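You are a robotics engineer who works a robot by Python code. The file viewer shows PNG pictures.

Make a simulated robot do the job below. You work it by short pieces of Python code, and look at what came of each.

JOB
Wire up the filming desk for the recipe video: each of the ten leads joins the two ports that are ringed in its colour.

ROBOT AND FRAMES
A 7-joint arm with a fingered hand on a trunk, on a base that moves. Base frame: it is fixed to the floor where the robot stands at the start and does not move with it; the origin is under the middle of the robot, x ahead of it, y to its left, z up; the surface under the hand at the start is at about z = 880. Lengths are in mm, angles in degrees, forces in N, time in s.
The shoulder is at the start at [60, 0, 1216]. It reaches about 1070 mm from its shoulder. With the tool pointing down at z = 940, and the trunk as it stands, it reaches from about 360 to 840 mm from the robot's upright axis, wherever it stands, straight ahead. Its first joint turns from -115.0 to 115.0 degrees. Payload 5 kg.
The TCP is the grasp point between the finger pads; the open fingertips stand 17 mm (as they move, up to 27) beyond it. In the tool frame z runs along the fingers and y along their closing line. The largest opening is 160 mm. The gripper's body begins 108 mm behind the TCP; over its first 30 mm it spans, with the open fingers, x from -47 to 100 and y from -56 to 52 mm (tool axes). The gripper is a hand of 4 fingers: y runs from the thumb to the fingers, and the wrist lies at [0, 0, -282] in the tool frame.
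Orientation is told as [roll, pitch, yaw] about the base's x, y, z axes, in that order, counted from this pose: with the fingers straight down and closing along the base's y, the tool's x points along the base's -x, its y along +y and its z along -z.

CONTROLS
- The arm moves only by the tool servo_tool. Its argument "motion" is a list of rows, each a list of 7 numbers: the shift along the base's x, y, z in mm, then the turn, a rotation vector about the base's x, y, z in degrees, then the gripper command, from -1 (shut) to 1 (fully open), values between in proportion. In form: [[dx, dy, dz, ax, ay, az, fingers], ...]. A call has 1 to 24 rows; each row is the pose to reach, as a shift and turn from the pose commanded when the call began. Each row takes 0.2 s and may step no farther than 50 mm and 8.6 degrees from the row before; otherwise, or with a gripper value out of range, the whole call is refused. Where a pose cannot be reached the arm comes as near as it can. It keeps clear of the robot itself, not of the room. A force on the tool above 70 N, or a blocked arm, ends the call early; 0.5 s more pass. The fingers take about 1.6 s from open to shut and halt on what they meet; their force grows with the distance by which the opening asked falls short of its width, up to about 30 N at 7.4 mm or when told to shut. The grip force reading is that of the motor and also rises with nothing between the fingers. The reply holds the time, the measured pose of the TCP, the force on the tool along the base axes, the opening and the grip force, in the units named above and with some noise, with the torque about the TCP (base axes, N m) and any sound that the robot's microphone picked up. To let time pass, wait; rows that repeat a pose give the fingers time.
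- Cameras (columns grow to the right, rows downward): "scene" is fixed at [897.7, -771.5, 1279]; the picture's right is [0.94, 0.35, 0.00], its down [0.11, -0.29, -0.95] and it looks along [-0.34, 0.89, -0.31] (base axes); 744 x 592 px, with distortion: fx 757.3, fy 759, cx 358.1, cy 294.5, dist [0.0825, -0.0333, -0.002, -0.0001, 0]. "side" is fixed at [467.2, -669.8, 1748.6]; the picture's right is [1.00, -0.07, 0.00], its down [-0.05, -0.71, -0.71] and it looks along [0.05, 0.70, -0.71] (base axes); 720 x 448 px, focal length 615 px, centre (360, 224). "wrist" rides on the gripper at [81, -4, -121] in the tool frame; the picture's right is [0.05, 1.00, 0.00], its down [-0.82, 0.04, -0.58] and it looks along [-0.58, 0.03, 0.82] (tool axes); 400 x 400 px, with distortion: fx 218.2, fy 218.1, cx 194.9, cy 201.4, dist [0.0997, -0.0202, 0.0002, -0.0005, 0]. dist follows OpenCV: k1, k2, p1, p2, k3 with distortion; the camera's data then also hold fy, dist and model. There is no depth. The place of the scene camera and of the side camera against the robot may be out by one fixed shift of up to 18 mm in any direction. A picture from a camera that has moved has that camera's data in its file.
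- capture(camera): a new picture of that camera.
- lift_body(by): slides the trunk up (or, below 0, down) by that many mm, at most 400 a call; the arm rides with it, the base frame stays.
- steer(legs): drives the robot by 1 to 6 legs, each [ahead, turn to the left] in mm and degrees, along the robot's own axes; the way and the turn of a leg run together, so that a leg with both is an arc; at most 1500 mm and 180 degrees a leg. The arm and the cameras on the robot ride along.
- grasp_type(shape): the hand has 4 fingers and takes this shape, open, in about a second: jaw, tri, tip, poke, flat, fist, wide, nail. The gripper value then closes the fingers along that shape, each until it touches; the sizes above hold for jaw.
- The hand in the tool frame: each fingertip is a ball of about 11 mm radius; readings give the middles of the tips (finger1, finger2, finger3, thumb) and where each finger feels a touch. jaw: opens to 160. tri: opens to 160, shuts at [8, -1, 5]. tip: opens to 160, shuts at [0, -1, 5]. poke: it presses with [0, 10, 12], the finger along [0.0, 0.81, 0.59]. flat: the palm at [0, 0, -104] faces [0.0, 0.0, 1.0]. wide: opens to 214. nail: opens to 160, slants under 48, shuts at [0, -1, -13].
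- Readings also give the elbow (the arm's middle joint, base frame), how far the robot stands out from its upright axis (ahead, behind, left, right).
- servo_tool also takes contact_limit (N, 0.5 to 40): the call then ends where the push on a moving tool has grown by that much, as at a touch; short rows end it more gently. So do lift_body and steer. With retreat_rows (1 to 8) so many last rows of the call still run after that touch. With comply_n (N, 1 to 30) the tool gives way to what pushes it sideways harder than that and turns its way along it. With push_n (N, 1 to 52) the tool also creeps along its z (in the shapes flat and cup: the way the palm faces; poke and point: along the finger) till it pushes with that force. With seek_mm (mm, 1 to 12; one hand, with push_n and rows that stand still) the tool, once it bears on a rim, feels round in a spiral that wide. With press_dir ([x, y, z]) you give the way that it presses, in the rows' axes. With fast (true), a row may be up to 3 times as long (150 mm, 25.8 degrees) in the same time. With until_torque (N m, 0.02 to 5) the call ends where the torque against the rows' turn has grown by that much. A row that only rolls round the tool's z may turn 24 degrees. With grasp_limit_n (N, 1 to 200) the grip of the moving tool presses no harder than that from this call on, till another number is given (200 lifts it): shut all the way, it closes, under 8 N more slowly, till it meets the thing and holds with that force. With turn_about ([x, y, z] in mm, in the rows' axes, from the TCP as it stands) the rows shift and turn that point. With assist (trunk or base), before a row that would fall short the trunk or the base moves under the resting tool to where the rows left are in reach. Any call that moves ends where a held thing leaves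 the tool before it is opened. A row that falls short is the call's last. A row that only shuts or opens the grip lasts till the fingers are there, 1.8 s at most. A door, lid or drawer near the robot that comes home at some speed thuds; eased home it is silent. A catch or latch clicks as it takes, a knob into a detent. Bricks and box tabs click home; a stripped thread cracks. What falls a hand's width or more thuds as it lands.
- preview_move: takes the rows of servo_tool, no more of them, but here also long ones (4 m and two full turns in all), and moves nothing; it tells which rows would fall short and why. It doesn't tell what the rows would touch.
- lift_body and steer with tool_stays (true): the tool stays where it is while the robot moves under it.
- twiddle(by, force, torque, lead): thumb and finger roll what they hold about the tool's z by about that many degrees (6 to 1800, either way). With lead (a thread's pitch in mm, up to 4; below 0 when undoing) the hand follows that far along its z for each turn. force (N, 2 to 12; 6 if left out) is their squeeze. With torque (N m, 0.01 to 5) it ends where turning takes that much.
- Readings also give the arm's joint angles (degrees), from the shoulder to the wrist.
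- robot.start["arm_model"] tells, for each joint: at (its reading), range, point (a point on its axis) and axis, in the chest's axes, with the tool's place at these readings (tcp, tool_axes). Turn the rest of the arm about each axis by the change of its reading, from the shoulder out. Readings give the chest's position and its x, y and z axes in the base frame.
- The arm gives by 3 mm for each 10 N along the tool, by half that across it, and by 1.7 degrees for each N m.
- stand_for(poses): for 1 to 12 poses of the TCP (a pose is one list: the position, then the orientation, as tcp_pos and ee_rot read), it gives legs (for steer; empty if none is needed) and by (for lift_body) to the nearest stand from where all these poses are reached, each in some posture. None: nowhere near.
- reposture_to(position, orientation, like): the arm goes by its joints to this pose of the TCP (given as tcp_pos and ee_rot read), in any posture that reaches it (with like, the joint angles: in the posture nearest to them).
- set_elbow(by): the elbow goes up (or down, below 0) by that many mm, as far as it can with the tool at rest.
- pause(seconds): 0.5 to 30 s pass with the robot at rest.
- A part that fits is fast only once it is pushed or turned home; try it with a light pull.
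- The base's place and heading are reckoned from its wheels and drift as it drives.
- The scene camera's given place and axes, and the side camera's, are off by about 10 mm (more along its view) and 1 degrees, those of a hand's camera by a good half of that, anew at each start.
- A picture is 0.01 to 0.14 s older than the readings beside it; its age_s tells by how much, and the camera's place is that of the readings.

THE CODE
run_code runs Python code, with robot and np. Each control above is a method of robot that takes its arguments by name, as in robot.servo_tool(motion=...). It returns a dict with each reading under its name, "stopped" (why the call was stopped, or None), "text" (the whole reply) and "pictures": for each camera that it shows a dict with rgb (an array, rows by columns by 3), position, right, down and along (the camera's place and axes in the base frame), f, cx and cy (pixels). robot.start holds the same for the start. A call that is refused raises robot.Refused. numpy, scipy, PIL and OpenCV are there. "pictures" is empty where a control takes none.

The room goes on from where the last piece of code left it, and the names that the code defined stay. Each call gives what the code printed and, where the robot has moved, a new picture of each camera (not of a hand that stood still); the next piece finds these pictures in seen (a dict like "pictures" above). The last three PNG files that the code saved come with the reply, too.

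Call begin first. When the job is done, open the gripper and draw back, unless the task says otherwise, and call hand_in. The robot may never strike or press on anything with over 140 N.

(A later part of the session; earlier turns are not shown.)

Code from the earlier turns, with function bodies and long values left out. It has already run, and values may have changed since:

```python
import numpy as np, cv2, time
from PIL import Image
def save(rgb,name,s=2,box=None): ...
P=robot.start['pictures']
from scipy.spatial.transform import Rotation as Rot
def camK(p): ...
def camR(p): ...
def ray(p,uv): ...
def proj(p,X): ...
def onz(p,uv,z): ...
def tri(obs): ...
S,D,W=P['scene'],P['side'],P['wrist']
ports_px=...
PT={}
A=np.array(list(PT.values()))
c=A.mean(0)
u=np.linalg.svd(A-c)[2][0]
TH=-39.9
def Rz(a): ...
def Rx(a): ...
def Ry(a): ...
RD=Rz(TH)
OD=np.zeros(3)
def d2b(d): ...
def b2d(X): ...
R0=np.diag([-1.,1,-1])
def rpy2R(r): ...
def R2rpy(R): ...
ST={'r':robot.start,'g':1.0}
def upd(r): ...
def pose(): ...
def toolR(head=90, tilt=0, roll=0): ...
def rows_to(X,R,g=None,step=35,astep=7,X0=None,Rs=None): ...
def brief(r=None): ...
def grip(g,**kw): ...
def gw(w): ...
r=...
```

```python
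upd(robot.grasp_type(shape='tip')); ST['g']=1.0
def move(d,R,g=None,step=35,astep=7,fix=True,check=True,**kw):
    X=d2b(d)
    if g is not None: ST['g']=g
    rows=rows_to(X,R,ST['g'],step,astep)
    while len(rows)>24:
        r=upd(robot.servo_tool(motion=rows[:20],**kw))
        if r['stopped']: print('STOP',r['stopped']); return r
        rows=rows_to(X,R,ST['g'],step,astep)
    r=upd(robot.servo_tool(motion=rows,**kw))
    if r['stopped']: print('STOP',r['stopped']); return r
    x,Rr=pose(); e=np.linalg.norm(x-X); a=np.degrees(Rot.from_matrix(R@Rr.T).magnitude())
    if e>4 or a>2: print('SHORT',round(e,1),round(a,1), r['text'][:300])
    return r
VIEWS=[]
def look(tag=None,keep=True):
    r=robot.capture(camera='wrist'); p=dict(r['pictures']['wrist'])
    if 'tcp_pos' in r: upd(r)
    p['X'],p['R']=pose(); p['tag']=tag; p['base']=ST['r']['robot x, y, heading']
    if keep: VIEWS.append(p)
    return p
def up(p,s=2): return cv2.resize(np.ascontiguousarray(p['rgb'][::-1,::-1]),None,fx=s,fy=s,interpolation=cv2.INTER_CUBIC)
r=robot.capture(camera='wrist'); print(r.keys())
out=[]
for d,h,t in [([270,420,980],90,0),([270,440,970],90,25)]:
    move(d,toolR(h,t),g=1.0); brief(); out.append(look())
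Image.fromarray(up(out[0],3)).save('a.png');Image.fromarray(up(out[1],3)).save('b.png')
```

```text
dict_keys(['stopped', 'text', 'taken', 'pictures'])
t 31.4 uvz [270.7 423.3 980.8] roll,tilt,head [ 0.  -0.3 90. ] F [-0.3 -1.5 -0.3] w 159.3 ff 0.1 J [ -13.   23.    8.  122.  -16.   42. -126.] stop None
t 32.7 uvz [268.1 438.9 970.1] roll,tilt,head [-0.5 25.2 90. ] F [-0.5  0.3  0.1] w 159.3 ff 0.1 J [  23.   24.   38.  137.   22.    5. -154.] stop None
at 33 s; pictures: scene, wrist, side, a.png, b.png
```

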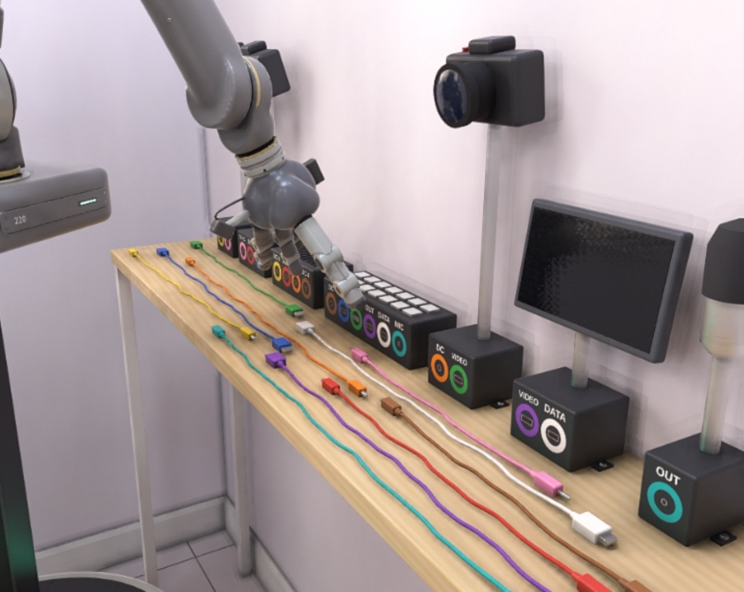

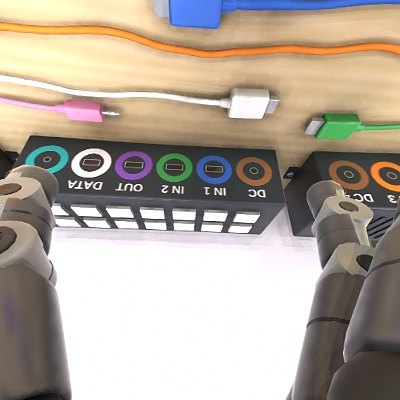

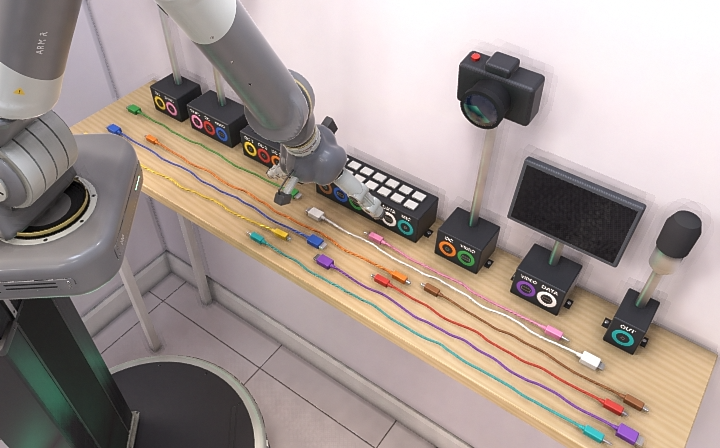

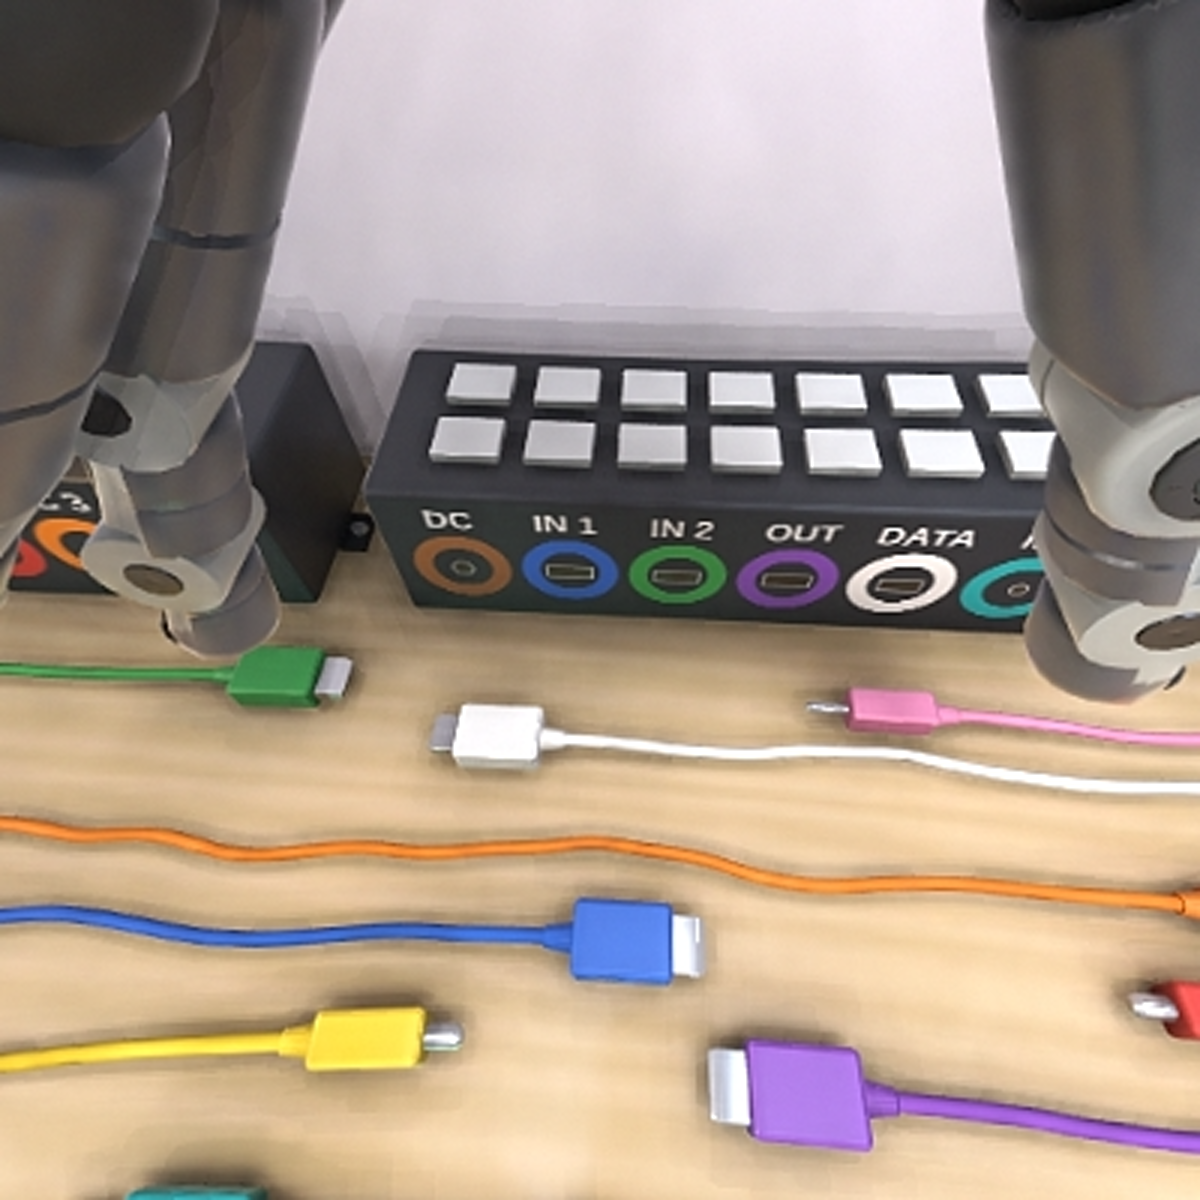

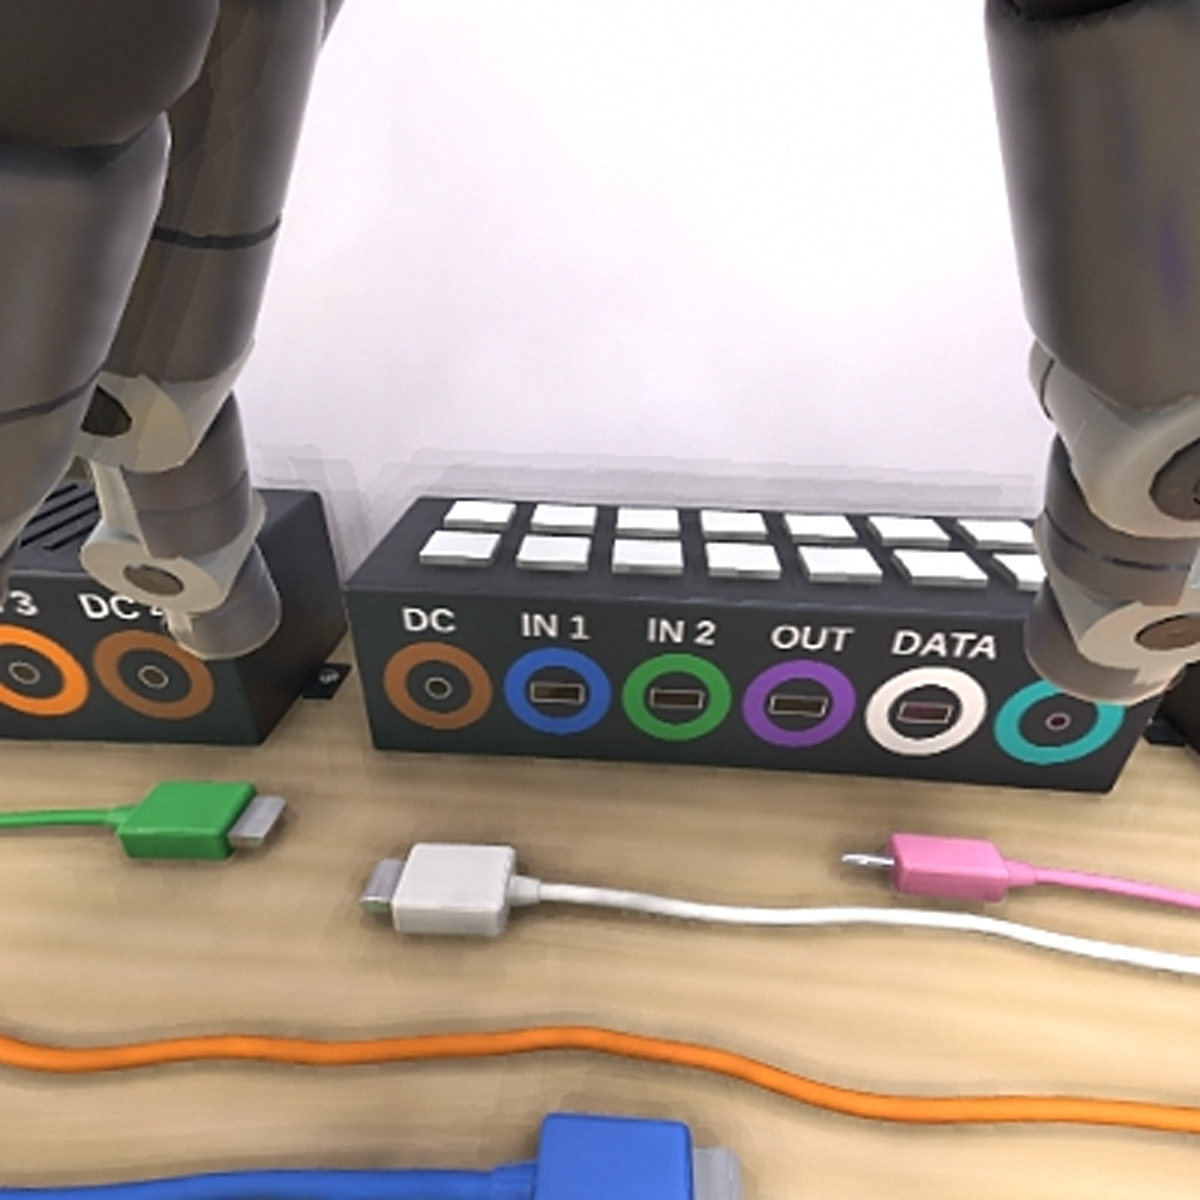

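```python
AM=robot.start['arm_model']
AQ=np.array(AM['at']);AP=np.array(AM['point']);AA=np.array(AM['axis']);AA=AA/np.linalg.norm(AA,axis=1)[:,None]
AR=np.array(AM['range']);AT=np.array(AM['tcp']);ATR=np.array(AM['tool_axes']).T
def fk(q,full=False):
    R=np.eye(3);t=np.zeros(3);pts=[];axs=[]
    for i in range(7):
        p=R@AP[i]+t;a=R@AA[i];pts.append(p);axs.append(a)
        Ri=Rot.from_rotvec(a*np.radians(q[i]-AQ[i])).as_matrix()
        R=Ri@R;t=Ri@(t-p)+p
    if full: return R@AT+t,R@ATR,np.array(pts),np.array(axs)
    return R@AT+t,R@ATR
r=ST['r'];x,R=fk(r['joint angles']);print(x+r['chest position'],r['tcp_pos'],R2rpy(R),r['ee_rot'])
def ik(X,R,q0,it=60,pref=True):
    q=np.array(q0,float)
    for k in range(it):
        x,Rc,pts,axs=fk(q,True)
        e=np.r_[X-x,300*Rot.from_matrix(R@Rc.T).as_rotvec()]
        J=np.vstack([np.cross(axs,x-pts).T,300*axs.T])
        Jp=J.T@np.linalg.inv(J@J.T+100*np.eye(6))
        dq=np.degrees(Jp@e)
        if pref and k<it-15:
            g=np.zeros(7);g[2]=-0.3*q[2]
            dq+=(np.eye(7)-Jp@J)@g
        m=np.abs(dq).max(); 
        if m>15:dq*=15/m
        q=q+dq
    return q,np.linalg.norm(e)
def stand_ik(su,sv,sh,zc,d,head,tilt):
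    Rb=Rz(sh); X=Rb.T@(np.array(d,float)-[su,sv,zc]); R=Rb.T@RD.T@toolR(head,tilt)
    ad=np.degrees(np.arctan2(X[1],X[0]))
    return ik(X,R,[-ad,25,0,100,0,45,-90-(head-sh-ad)])
for sv,zc in [(-130,1216),(-200,1216),(-130,1066),(-200,1066)]:
    print('stand',sv,zc)
    for d,h in [([-343,490,910],90),([-132,490,910],90),([36,490,910],90),([249,490,910],90),([462,490,910],90),([798,490,910],90),([-430,345,895],180),([110,330,895],180),([300,465,895],180),([460,410,895],180),([100,470,895],0),([410,400,895],0),([890,350,895],0)]:
        q,e=stand_ik(228,sv,90,zc,d,h,28);print(d,h,q.round(),round(e,1))
```

```text
[488.3 166.2 969.9] [487.2, 164.8, 970.1] [ -0.5 -25.3  50.2] [-0.5, -25.2, 50.1]
stand -130 1216
[-343, 490, 910] 90 [-53.  65.  -0.  60. -46.  50. -28.] 0.0
[-132, 490, 910] 90 [-43.  45.  -4. 100. -56.  23.  -9.] 0.0
[36, 490, 910] 90 [-42.  40. -21. 117.  -8.  -0. -54.] 0.0
[249, 490, 910] 90 [  5.  35.   3. 125.   2.  -8. -91.] 0.0
[462, 490, 910] 90 [  46.   41.   20.  114.   30.    4. -154.] 0.0
[798, 490, 910] 90 [  53.   64.    0.   60.   20.   50. -178.] 0.0
[-430, 345, 895] 180 [ -51.   59.    1.   73.   26.   34. -165.] 0.0
[110, 330, 895] 180 [   2.   35.    0.  129.   51.   37. -248.] 0.0
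[300, 465, 895] 180 [  21.   48.    0.   97.   18.   60. -243.] 0.0
[460, 410, 895] 180 [  37.   51.    0.   90.    7.   69. -254.] 0.0
[100, 470, 895] 0 [-26.  51.  -0.  91. -48.  65.  30.] 0.0
[410, 400, 895] 0 [  6.  40.  -1. 116. -66.  39.  34.] 0.0
[890, 350, 895] 0 [ 51.  60.  -1.  71. -43.  35. -34.] 0.0
stand -200 1216
[-343, 490, 910] 90 [-49.  74.  -0.  40. -43.  58. -42.] 0.0
[-132, 490, 910] 90 [-37.  51.  -2.  88. -47.  27. -26.] 0.0
[36, 490, 910] 90 [-31.  44. -12. 105. -26.   7. -45.] 0.0
[249, 490, 910] 90 [  4.  40.   2. 112.   4.   0. -97.] 0.0
[462, 490, 910] 90 [  32.   45.    9.  102.   34.   12. -155.] 0.0
[798, 490, 910] 90 [  49.   74.    0.   41.   12.   58. -170.] 0.0
[-430, 345, 895] 180 [ -47.   66.    0.   59.   19.   44. -166.] 0.0
[110, 330, 895] 180 [   2.   40.    0.  117.   41.   42. -239.] 0.0
[300, 465, 895] 180 [  19.   55.    0.   81.   14.   67. -238.] 0.0
[460, 410, 895] 180 [  34.   58.    0.   76.    4.   76. -250.] 0.0
[100, 470, 895] 0 [-23.  58.  -0.  75. -49.  73.  20.] 0.0
[410, 400, 895] 0 [  5.  46.  -0. 103. -59.  45.  23.] 0.0
[890, 350, 895] 0 [ 47.  67.  -0.  56. -42.  45. -38.] 0.0
stand -130 1066
[-343, 490, 910] 90 [-53.  53.  -0.  58. -45.  63. -40.] 0.0
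[-132, 490, 910] 90 [-40.  31.  -0.  99. -44.  38. -34.] 0.0
[36, 490, 910] 90 [-24.  20.  -0. 116. -39.  24. -44.] 0.0
[249, 490, 910] 90 [   3.   15.    0.  124.    2.   15. -102.] 0.0
[462, 490, 910] 90 [  29.   22.    0.  113.   27.   27. -155.] 0.0
[798, 490, 910] 90 [  53.   53.    0.   59.   11.   63. -174.] 0.0
[-430, 345, 895] 180 [ -52.   47.    0.   73.   14.   48. -158.] 0.0
[110, 330, 895] 180 [   2.   14.    0.  129.   26.   54. -227.] 0.0
[300, 465, 895] 180 [  21.   34.    0.   97.    8.   75. -238.] 0.0
[460, 410, 895] 180 [  37.   37.    0.   90.   -2.   86. -253.] 0.0
[100, 470, 895] 0 [-26.  37.  -0.  91. -50.  80.  17.] 0.0
[410, 400, 895] 0 [  6.  22.  -0. 116. -55.  54.   9.] 0.0
[890, 350, 895] 0 [ 52.  48.  -0.  71. -39.  49. -48.] 0.0
stand -200 1066
[-343, 490, 910] 90 [-49.  64.  -0.  38. -44.  72. -53.] 0.0
[-132, 490, 910] 90 [-36.  38.  -0.  87. -39.  41. -45.] 0.0
[36, 490, 910] 90 [-21.  28.  -0. 104. -31.  28. -56.] 0.0
[249, 490, 910] 90 [   2.   23.    0.  111.   -1.   20. -101.] 0.0
[462, 490, 910] 90 [  25.   29.    0.  101.   19.   31. -144.] 0.0
[798, 490, 910] 90 [  49.   64.    0.   39.    4.   72. -167.] 0.0
[-430, 345, 895] 180 [ -47.   54.    0.   58.   10.   57. -161.] 0.0
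[110, 330, 895] 180 [   2.   22.    0.  117.   23.   58. -224.] 0.0
[300, 465, 895] 180 [  19.   42.    0.   81.    5.   82. -235.] 0.0
[460, 410, 895] 180 [  34.   45.    0.   76.   -3.   92. -250.] 0.0
[100, 470, 895] 0 [-23.  46.  -0.  75. -52.  87.   9.] 0.0
[410, 400, 895] 0 [  5.  30.  -0. 103. -53.  59.   4.] 0.0
[890, 350, 895] 0 [ 47.  56.  -0.  56. -40.  58. -50.] 0.0
at 33 s; pictures: none, as the robot has not moved
```

```python
move([300,330,1130],toolR(90,0)); brief()
out=[]
move([480,150,1200],toolR(20,20)); brief(); out.append(look(keep=False))
move([520,-120,1200],toolR(-20,35)); brief(); out.append(look(keep=False))
move([350,-380,1200],toolR(-65,30)); brief(); out.append(look(keep=False))
Image.fromarray(np.hstack([up(p,1.4) for p in out])).save('a.png')
```

```text
t 34.3 uvz [ 301.5  328.8 1129.8] roll,tilt,head [ 0.5  0.4 90.1] F [0.5 0.2 1. ] w 159.3 ff 0.0 J [  15.    0.   24.  125.  -17.   65. -150.] stop None
t 37.0 uvz [ 479.5  149.3 1198.9] roll,tilt,head [ 0.  19.6 19.5] F [-0.  -0.9 -0.8] w 159.3 ff 0.1 J [  37.   -8.    9.  125.   -8.   52. -115.] stop None
t 39.0 uvz [ 520.4 -118.2 1203.1] roll,tilt,head [  0.3  35.1 -19.6] F [-0.1  0.   0.2] w 159.3 ff 0.1 J [ 53.  -8.  -4. 130. -11.  27. -92.] stop None
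SHORT 4.5 0.4 clock: 41.4
tcp_pos: [27.2, -519.0, 1197.7]
ee_rot: [-0.4, -30.0, -104.9]
wrist_force: [-1.0, -0.2, -0.4]
moment: [0.0, -0.02, 0.0]
grip_width: 159.3
finger_force: 0.0
shape: tip
fingertips: [[29.8, 125.4, -15.7], [-0.8, 90.8, 6.1], [-29.7, 123.9, -14.3], [0.2, -93.2, 3.6]]
joint angles: [75.5, -2.3
t 41.4 uvz [ 353.8 -380.7 1197.7] roll,tilt,head [ -0.4  30.  -65. ] F [-0.6 -0.8 -0.4] w 159.3 ff 0.0 J [ 76.  -2. -14. 122. -26.  37. -72.] stop None
at 41 s; pictures: scene, wrist, side, a.png
```

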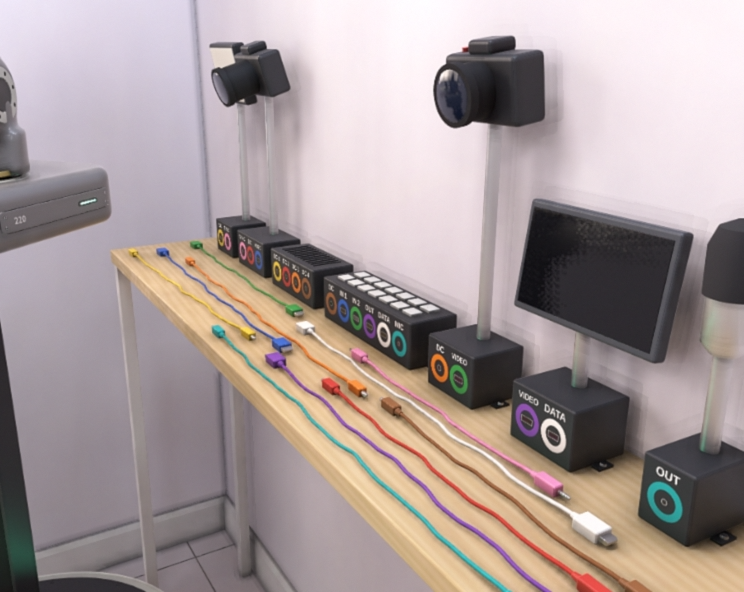

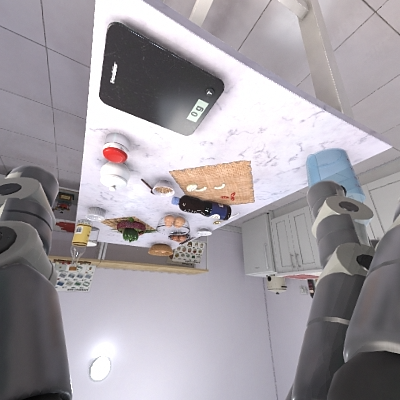

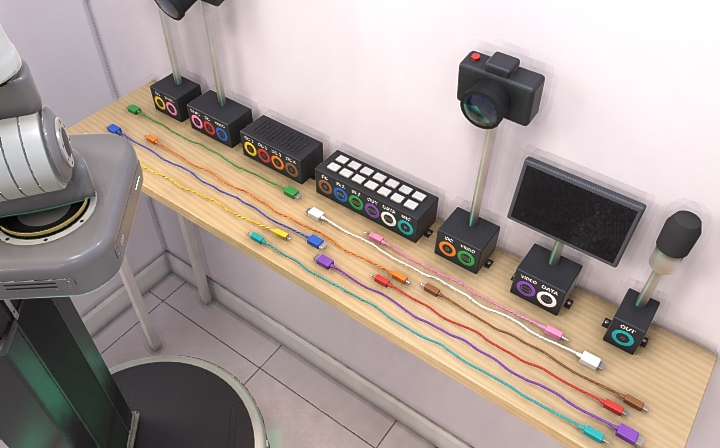

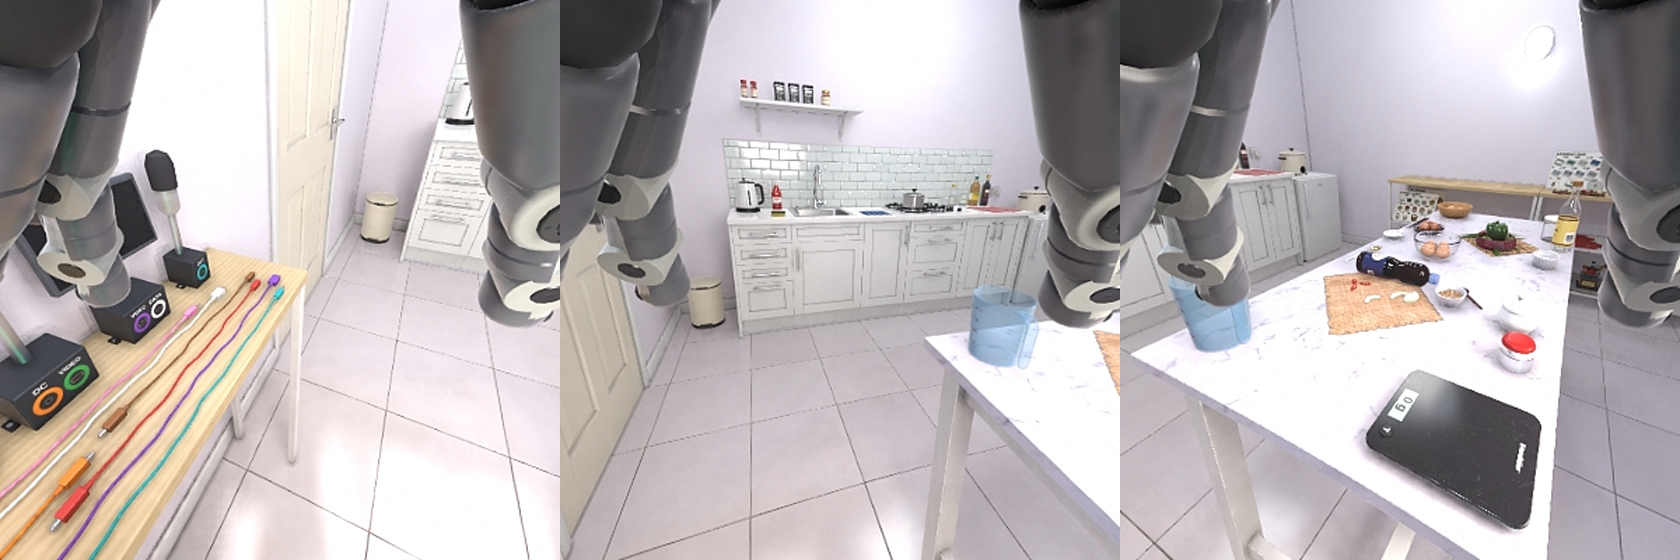

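```python
def U(x,y,s=1): return np.array([399-((x+.5)/s-.5),399-((y+.5)/s-.5)])   # upright, scaled pixel -> raw pixel
X,e=tri([(out[1],U(926-560,337,1.4)),(out[2],U(1131-1120,354,1.4))]);print(b2d(X),e)
zt=X[2]
for uv in [(1405,548),(1547,555),(1560,350),(1570,225)]:
    print(b2d(onz(out[2],U(uv[0]-1120,uv[1],1.4),zt)))
move([340,-330,1200],toolR(-75,-15)); brief(); out.append(look(keep=False))
Image.fromarray(up(out[-1],2)).save('a.png')
```

```text
[ 958.  -465.2  868.3] [0.48326481207034444, 0.6477388484273509]
[ 371.3 -433.3  868.3]
[ 242.4 -499.1  868.3]
[ 245.4 -871.2  868.3]
[  264.9 -1972.8   868.3]
t 43.4 uvz [ 337.4 -331.5 1200.3] roll,tilt,head [  0.  -15.  -74.8] F [0.2 0.1 0.7] w 159.3 ff 0.1 J [  84.   18.  -14.   93.  -23.  102. -106.] stop None
at 43 s; pictures: scene, wrist, side, a.png
```

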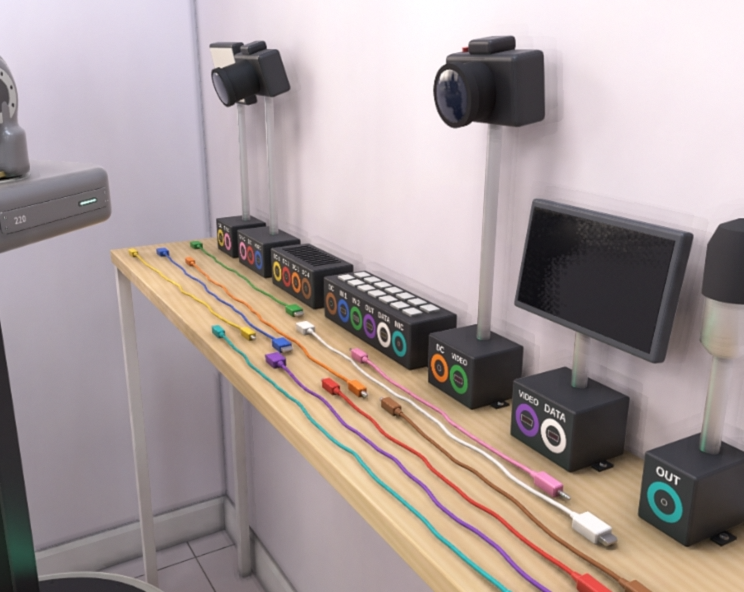

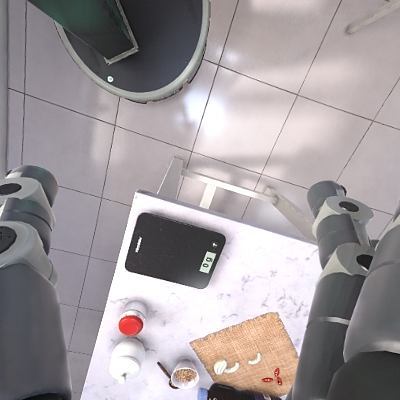

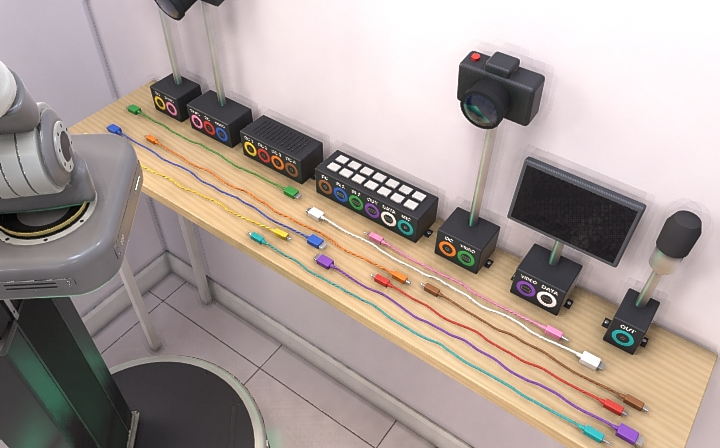

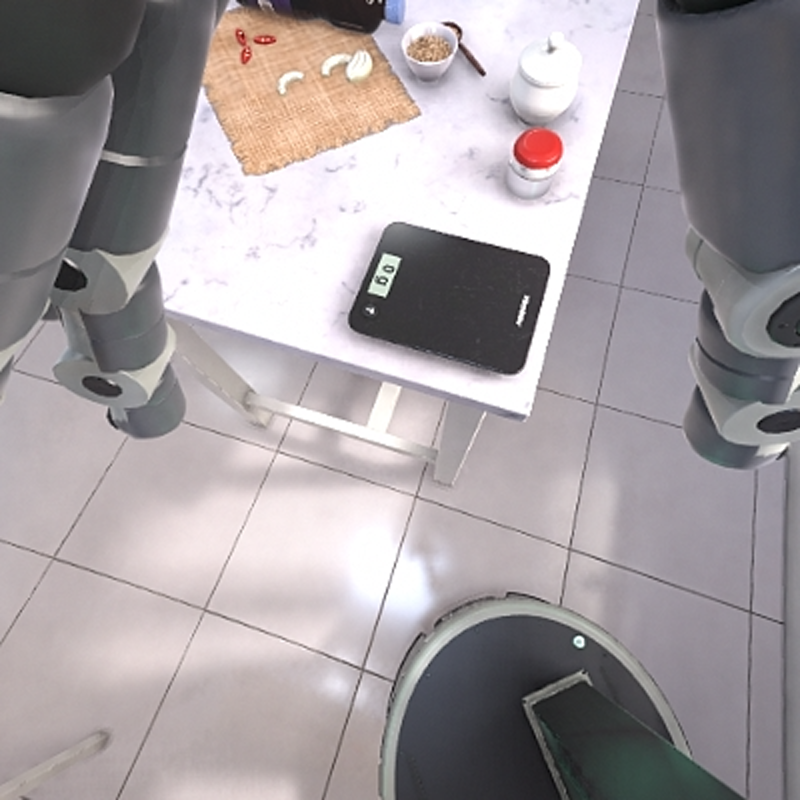

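```python
p=out[-1]
for n,uv,z in [('corner',(527,414),zt),('edge',(170,314),zt),('leg1',(447,485),0),('leg2',(260,422),0),('deskleg',(105,740),0),('wall',(785,620),0),('wall',(785,480),0)]:
    print(n,b2d(onz(p,U(*uv,2),z)))
for z in(200,300,350):
  print(z,[np.linalg.norm(b2d(onz(p,U(*uv,2),z))[:2]).round() for uv in [(520,595),(430,630),(385,720),(620,640),(685,740)]])
print('desk leg L',b2d(onz(D,np.array((343,770))/2.2,0)),b2d(onz(D,np.array((455,668))/2.2,0)),'corner',b2d(onz(D,np.array((383,602))/2.2,0)))
for uv in [(410,455),(620,562),(900,735),(1280,984),(335,175),(1578,780),(1505,984),(150,285)]: print(b2d(onz(D,np.array(uv)/2.2,880)))
print(ST['r']['stands out'])
```

```text
corner [ 246.9 -468.9  868.3]
edge [ 685.8 -460.9  868.3]
leg1 [ 290.9 -511.5    0. ]
leg2 [ 912.7 -520.1    0. ]
deskleg [912.4 315.    0. ]
wall [-618.  -461.8    0. ]
wall [-612.  -834.1    0. ]
200 [np.float64(298.0), np.float64(289.0), np.float64(287.0), np.float64(318.0), np.float64(332.0)]
300 [np.float64(303.0), np.float64(301.0), np.float64(289.0), np.float64(301.0), np.float64(290.0)]
350 [np.float64(306.0), np.float64(307.0), np.float64(291.0), np.float64(294.0), np.float64(272.0)]
desk leg L [-434.4  320.8    0. ] [-437.1  556.7    0. ] corner [-636.7  584.4   -0. ]
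[-34.6 320.  880. ]
[211.9 332.7 880. ]
[503.8 322.9 880. ]
[815.7 303.  880. ]
[-464.4  601.9  880. ]
[936.7 584.9 880. ]
[937.1 390.5 880. ]
[-456.6  341.   880. ]
[302.0, 302.0, 345.0, 606.0]
at 43 s; pictures: none, as the robot has not moved
```

```python
def stand_ik(su,sv,sh,zc,d,head,tilt):
    Rb=Rz(sh); X=Rb.T@(np.array(d,float)-[su,sv,zc]); R=Rb.T@RD.T@toolR(head,tilt)
    ad=np.degrees(np.arctan2(X[1],X[0]-60))
    return ik(X,R,[-ad,25,0,100,0,45,-90-(head-sh-ad)])
for zc in [1216,1066,966]:
    print('zc',zc)
    for du in [0,100,200,300,400,500]:
        s=''
        for d,h in [([0,490,910],90),([0,400,895],180),([0,400,895],0)]:
            q,e=stand_ik(du,-100,180,zc,d,h,28);s+=f'  {h}:{q.round()} {e:.0f}'
        print(du,s)
```

```text
zc 1216
0   90:[ 104.   37.    7.  119.    3.   -4. -100.] 0  180:[ 111.   45.    0.  104.   22.   56. -245.] 0  0:[ 82.  42.  -0. 110. -57.  48.  34.] 0
100   90:[ 81.  37.  -4. 119.   6.  -5. -88.] 0  180:[ 101.   43.    0.  110.   31.   49. -240.] 0  0:[ 71.  44.  -0. 106. -52.  54.  35.] 0
200   90:[ 60.  39. -15. 116.  -3.  -1. -66.] 0  180:[  89.   42.    0.  111.   39.   44. -234.] 0  0:[ 61.  48.  -0.  97. -48.  62.  35.] 0
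300   90:[ 49.  43. -16. 108. -34.   8. -30.] 0  180:[  78.   43.    0.  109.   44.   40. -225.] 0  0:[ 53.  54.  -0.  85. -45.  72.  33.] 0
400   90:[ 50.  47.  -4.  98. -52.  22. -16.] 0  180:[  68.   45.    1.  103.   45.   37. -214.] 0  0:[ 47.  62.  -0.  68. -46.  85.  29.] 0
500   90:[ 45.  53.  -1.  83. -49.  34. -21.] 0  180:[  59.   50.    1.   94.   40.   36. -200.] 0  0:[ 41.  76.  -0.  38. -52. 106.  19.] 0
zc 1066
0   90:[  98.   19.    0.  118.    8.   18. -114.] 0  180:[ 111.   29.    0.  104.   10.   72. -239.] 0  0:[ 82.  26.  -0. 110. -52.  63.  14.] 0
100   90:[ 85.  19.  -0. 118. -13.  18. -82.] 0  180:[ 100.   26.    0.  110.   17.   65. -231.] 0  0:[ 71.  28.  -0. 106. -50.  70.  19.] 0
200   90:[ 73.  21.  -0. 115. -30.  22. -57.] 0  180:[  89.   25.    0.  111.   22.   58. -221.] 0  0:[ 61.  33.  -0.  97. -49.  78.  21.] 0
300   90:[ 62.  26.  -0. 107. -38.  29. -44.] 0  180:[  78.   26.    0.  109.   26.   53. -211.] 0  0:[ 53.  40.  -0.  85. -49.  88.  21.] 0
400   90:[ 53.  32.  -0.  97. -41.  37. -39.] 0  180:[  67.   30.    0.  103.   26.   50. -199.] 0  0:[ 47.  49.  -0.  68. -51. 100.  18.] 0
500   90:[ 46.  40.  -0.  82. -42.  47. -39.] 0  180:[  58.   35.    0.   93.   24.   49. -187.] 0  0:[ 41.  65.  -0.  38. -60. 122.   7.] 0
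zc 966
0   90:[  97.   11.    0.  112.   -2.   34. -112.] 0  180:[ 111.   21.    0.  100.    3.   85. -237.] 0  0:[ 82.  17.  -0. 105. -52.  77.   2.] 0
100   90:[ 85.  10.  -0. 113. -13.  34. -90.] 0  180:[ 100.   18.    0.  105.    8.   78. -227.] 0  0:[ 71.  20.  -0. 101. -52.  84.   7.] 0
200   90:[ 73.  13.  -0. 109. -25.  37. -71.] 0  180:[  89.   17.    0.  106.   13.   71. -216.] 0  0:[ 61.  26.  -0.  93. -52.  92.  10.] 0
300   90:[ 62.  18.  -0. 102. -32.  43. -59.] 0  180:[  78.   18.    0.  104.   16.   66. -204.] 0  0:[ 53.  34.  -0.  80. -54. 102.  11.] 0
400   90:[ 53.  25.  -0.  91. -37.  50. -52.] 0  180:[  67.   22.    0.   98.   16.   62. -193.] 0  0:[ 47.  44.  -0.  62. -58. 115.   8.] 0
500   90:[ 46.  35.  -0.  76. -41.  60. -49.] 0  180:[  58.   28.    0.   89.   14.   60. -182.] 0  0:[ 41.  65.  -0.  23. -79. 148. -15.] 0
at 43 s; pictures: none, as the robot has not moved
```

```python
move([330,-260,1200],toolR(-40,0),g=gw(30)); brief(); print(ST['r']['stands out'])
def basepose():
    b=ST['r']['robot x, y, heading']; d=b2d([b[0],b[1],0]); return d[0],d[1],b[2]-TH
print(basepose())
r=upd(robot.steer(legs=[[0,121.7]])); brief(); print(basepose(),r['stands out'])
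```

```text
t 45.1 uvz [ 329.7 -258.  1200.5] roll,tilt,head [ -0.1  -0.1 -40.1] F [-0.5 -0.4  0. ] w 75.9 ff 0.1 J [  77.   -1.   -9.  114.  -23.   79. -118.] stop None
[302.0, 302.0, 345.0, 468.0]
(np.float64(1.8450579734582537), np.float64(-0.8035926048552972), 40.0)
t 55.8 uvz [  57.7  414.6 1200.4] roll,tilt,head [ 0.2 -0.2 80.1] F [-0.8 -0.  -1.2] w 29.8 ff 0.2 J [  77.   -1.   -9.  114.  -22.   79. -119.] stop stopped in leg 1: the robot was blocked (the scanner: something stands in an arm's way); the commanded pose is now the measured one
(np.float64(0.37358542995072547), np.float64(-1.3821844763013842), 159.9) [302.0, 302.0, 345.0, 468.0]
at 56 s; pictures: scene, wrist, side
```

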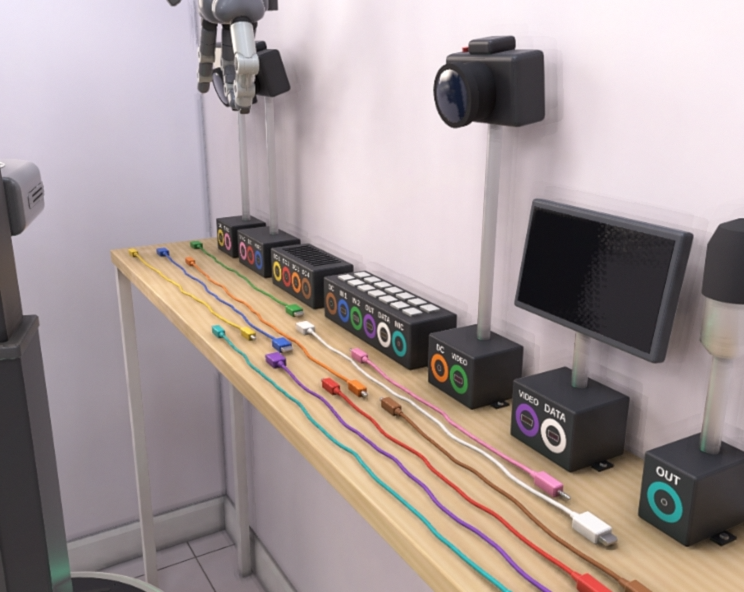

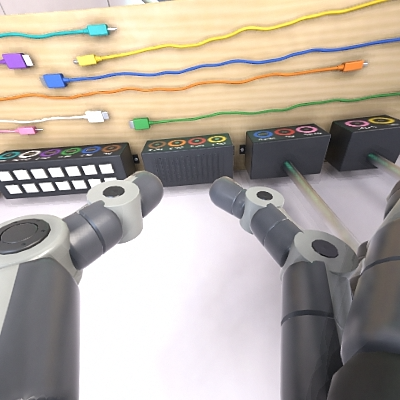

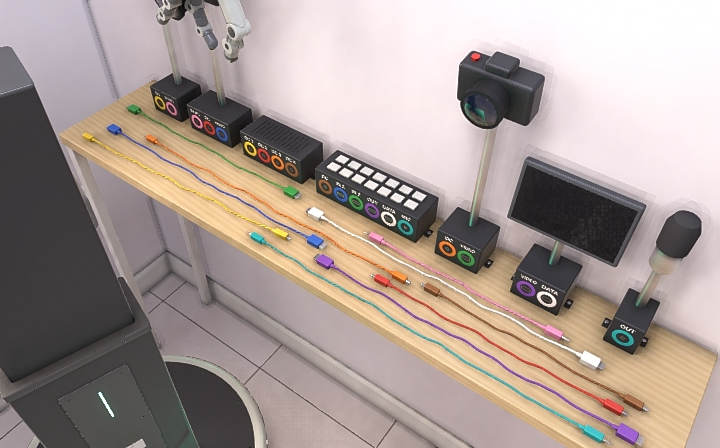

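```python
r=upd(robot.steer(legs=[[-285,0],[0,20.1]])); brief(); print(basepose(),r['stands out'])
```

```text
t 58.9 uvz [ 185.2  307.9 1200.9] roll,tilt,head [  0.1  -0.1 100.4] F [-0.   0.4  0.6] w 29.6 ff 0.0 J [  77.   -1.   -9.  114.  -22.   79. -119.] stop None
(np.float64(274.7241633299691), np.float64(-97.99491865728787), 180.20000000000002) [302.0, 302.0, 345.0, 468.0]
at 59 s; pictures: scene, wrist, side
```

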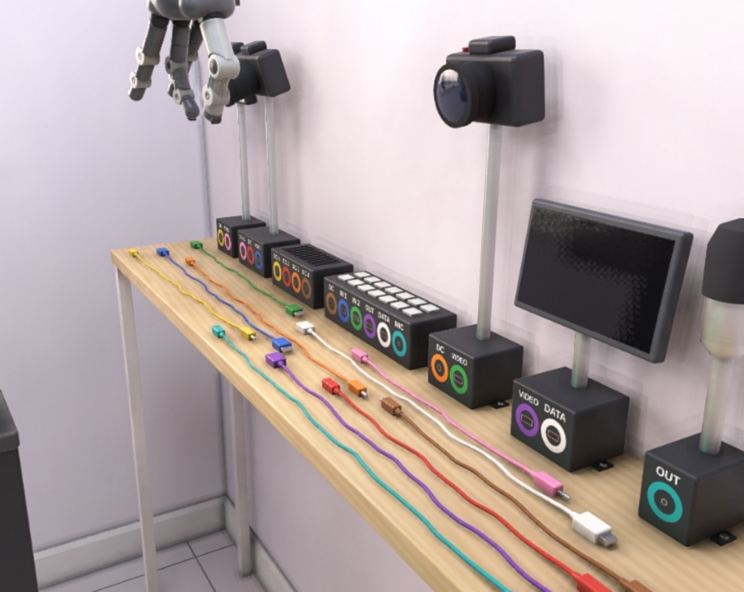

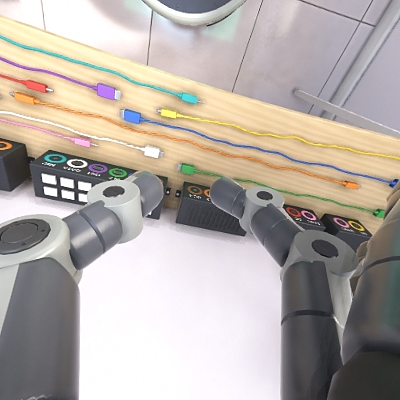

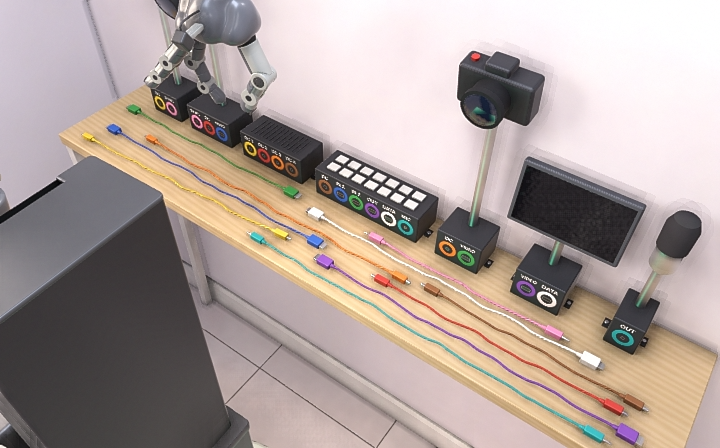

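```python
r=upd(robot.lift_body(by=-150)); brief()
VIEWS.clear()
plan=[([250,400,1000],90,0,0),([270,430,975],90,15,0),([270,440,965],90,35,0),([300,400,1000],110,20,0),([300,380,1040],125,10,0),([230,400,990],70,20,0),([200,380,1030],58,10,0),
([200,420,1000],90,20,15),([200,420,1000],90,20,-15),([130,380,1080],90,5,0),([120,440,965],90,28,0),([20,440,965],90,28,0),([20,430,985],90,0,0),([20,420,990],90,-12,0),([40,400,1000],115,15,0),([0,400,1000],65,15,0),([-100,430,975],90,25,0),([-170,420,975],90,28,0),([-280,420,975],90,28,0),([-200,370,1020],100,15,0)]
for d,h,t,ro in plan:
    r=move(d,toolR(h,t,ro),g=1.0)
    if r['stopped']: break
    upd(robot.pause(seconds=0.5)); brief(); look('cal')
def sheet(ims,n,name):
    ims=list(ims)
    while len(ims)%n: ims.append(np.zeros_like(ims[0]))
    Image.fromarray(np.vstack([np.hstack(ims[i:i+n]) for i in range(0,len(ims),n)])).save(name)
sheet([up(p,0.8) for p in VIEWS],5,'a.png')
```

```text
t 61.3 uvz [ 185.   309.8 1051.9] roll,tilt,head [  0.1  -0.  100.4] F [0.7 0.1 0.1] w 29.6 ff 0.0 J [  79.   -1.   -7.  114.  -22.   79. -119.] stop None
t 63.1 uvz [249.4 398.9 998.9] roll,tilt,head [-0.3 -0.2 90.1] F [ 0.1 -0.   0.1] w 160.0 ff 0.1 J [  83.   15.  -12.  103.  -17.   73. -117.] stop None
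t 64.5 uvz [272.4 430.2 975.3] roll,tilt,head [ 0.2 15.1 89.7] F [-0.2  0.4  0.5] w 160.1 ff 0.1 J [  86.   12.  -13.  113.   -5.   47. -115.] stop None
t 66.1 uvz [269.  440.3 965.1] roll,tilt,head [-0.2 35.  90.2] F [ 0.1 -0.1  0.4] w 160.1 ff 0.1 J [  92.    6.   -6.  130.   24.   13. -127.] stop None
t 67.7 uvz [301.8 400.  998.6] roll,tilt,head [  0.2  20.2 109.9] F [ 0.3 -0.2  0.1] w 160.1 ff 0.1 J [  98.    6.   -9.  118.    7.   49. -152.] stop None
t 69.3 uvz [ 300.2  379.1 1040.4] roll,tilt,head [  0.2   9.9 125.2] F [ 0.5 -0.9 -0.3] w 160.1 ff 0.2 J [  97.    6.   -8.  108.   -9.   70. -164.] stop None
t 72.0 uvz [226.3 399.4 990.7] roll,tilt,head [-0.2 19.7 69.9] F [-0.8  0.6  0.2] w 160.1 ff 0.0 J [ 81.   4.  -6. 121. -23.  44. -70.] stop None
t 73.5 uvz [ 201.1  380.5 1032.4] roll,tilt,head [ 0.  10.3 58.1] F [0.8 0.6 0.6] w 160.1 ff 0.0 J [ 79.   5.  -6. 112. -25.  65. -67.] stop None
t 75.6 uvz [201.  420.9 997.2] roll,tilt,head [16.1 19.5 84.6] F [ 0.9  0.1 -0.4] w 160.1 ff 0.1 J [  91.    7.   -7.  118.   16.   46. -127.] stop None
t 77.5 uvz [ 198.9  421.  1000.3] roll,tilt,head [-16.   19.   95.1] F [ 0.6 -0.1 -0.4] w 160.1 ff 0.0 J [ 72.   7.  -8. 117. -38.  48. -77.] stop None
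t 79.2 uvz [ 131.   380.3 1080.3] roll,tilt,head [-0.1  5.2 90. ] F [-0.2 -0.7  1.4] w 160.1 ff 0.0 J [  74.    6.   -6.  103.  -23.   79. -102.] stop None
SHORT 4.2 0.2 clock: 80.4
tcp_pos: [371.4, 258.0, 963.3]
ee_rot: [0.2, -27.9, 50.1]
wrist_force: [-0.4, 0.0, -0.8]
moment: [0.0, 0.02, 0.02]
grip_width: 160.1
finger_force: 0.0
shape: tip
fingertips: [[29.1, 121.6, -12.1], [0.1, 90.7, 6.1], [-30.4, 125.2, -14.8], [0.0, -93.5, 3.8]]
joint angles: [69.3, 8.6, -8.4,
t 80.9 uvz [119.4 436.2 963. ] roll,tilt,head [ 0.2 28.  90.1] F [ 0.1  0.5 -0.1] w 160.1 ff 0.0 J [ 69.   8.  -8. 123. -19.  25. -73.] stop None
t 82.4 uvz [ 20.7 440.9 968.7] roll,tilt,head [-0.1 28.  89.9] F [ 0.2  0.1 -0.2] w 160.1 ff 0.0 J [ 60.  13.  -5. 117. -31.  31. -54.] stop None
t 84.3 uvz [ 19.  431.1 984.4] roll,tilt,head [ 0.2  0.1 90.2] F [-0.5 -0.  -0.1] w 160.1 ff 0.1 J [ 70.  24.   0.  92. -21.  75. -91.] stop None
t 85.5 uvz [ 20.3 420.4 990.4] roll,tilt,head [ -0.1 -12.   89.9] F [0.7 0.3 0.3] w 160.1 ff 0.0 J [  72.   31.    1.   81.  -25.   95. -101.] stop None
t 87.7 uvz [ 38.1 399.7 998.4] roll,tilt,head [  0.2  14.8 115.1] F [ 0.1 -1.1  0.9] w 160.1 ff 0.0 J [  76.   10.    4.  112.  -12.   51. -111.] stop None
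SHORT 4.3 0.7 clock: 89.8
tcp_pos: [260.4, 305.0, 1000.1]
ee_rot: [-0.3, -14.9, 24.6]
wrist_force: [-0.5, -0.1, 0.6]
moment: [0.01, -0.02, 0.02]
grip_width: 160.1
finger_force: 0.2
shape: tip
fingertips: [[29.1, 121.6, -12.1], [0.1, 90.7, 6.1], [-30.4, 125.2, -14.8], [0.0, -93.5, 3.8]]
joint angles: [58.5, 14.9, 
t 90.3 uvz [  3.8 400.8 999.9] roll,tilt,head [-0.2 14.9 64.7] F [-0.3  0.7  0.4] w 160.1 ff 0.1 J [ 58.  15.  -3. 104. -31.  62. -44.] stop None
t 92.0 uvz [-101.3  429.3  975. ] roll,tilt,head [-0.1 25.2 90. ] F [0.2 0.2 0.1] w 160.1 ff 0.0 J [ 55.  20.   3. 104. -38.  45. -45.] stop None
t 93.3 uvz [-169.1  421.2  974.2] roll,tilt,head [ 0.  27.9 90.2] F [-0.4  0.6 -0.3] w 160.1 ff 0.1 J [ 47.  24.   2.  99. -43.  47. -37.] stop None
SHORT 5.4 0.4 clock: 94.5
tcp_pos: [51.6, 506.3, 974.5]
ee_rot: [0.1, -27.9, 49.7]
wrist_force: [-0.1, 0.6, -0.4]
moment: [0.0, -0.02, -0.02]
grip_width: 160.1
finger_force: 0.0
shape: tip
fingertips: [[29.1, 121.6, -12.1], [0.1, 90.7, 6.1], [-30.4, 125.2, -14.8], [0.0, -93.5, 3.8]]
joint angles: [40.1, 36.4, 2.8
t 95.0 uvz [-285.5  421.4  974.3] roll,tilt,head [ 0.3 28.  89.7] F [0.5 0.3 0. ] w 160.1 ff 0.0 J [ 40.  36.   3.  79. -47.  60. -37.] stop None
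SHORT 4.7 0.2 clock: 96.2
tcp_pos: [84.9, 407.7, 1021.0]
ee_rot: [-0.2, -15.0, 60.3]
wrist_force: [-0.1, -0.1, 0.3]
moment: [-0.02, -0.03, 0.02]
grip_width: 160.1
finger_force: 0.1
shape: tip
fingertips: [[29.1, 121.6, -12.1], [0.1, 90.7, 6.1], [-30.4, 125.2, -14.8], [0.0, -93.5, 3.8]]
joint angles: [53.0, 22.5, 
t 96.7 uvz [-196.7  367.4 1020.7] roll,tilt,head [ -0.2  15.  100.2] F [-0.6 -0.2 -0.6] w 160.1 ff 0.1 J [ 53.  23.  10.  90. -34.  66. -64.] stop None
at 97 s; pictures: scene, wrist, side, a.png
```

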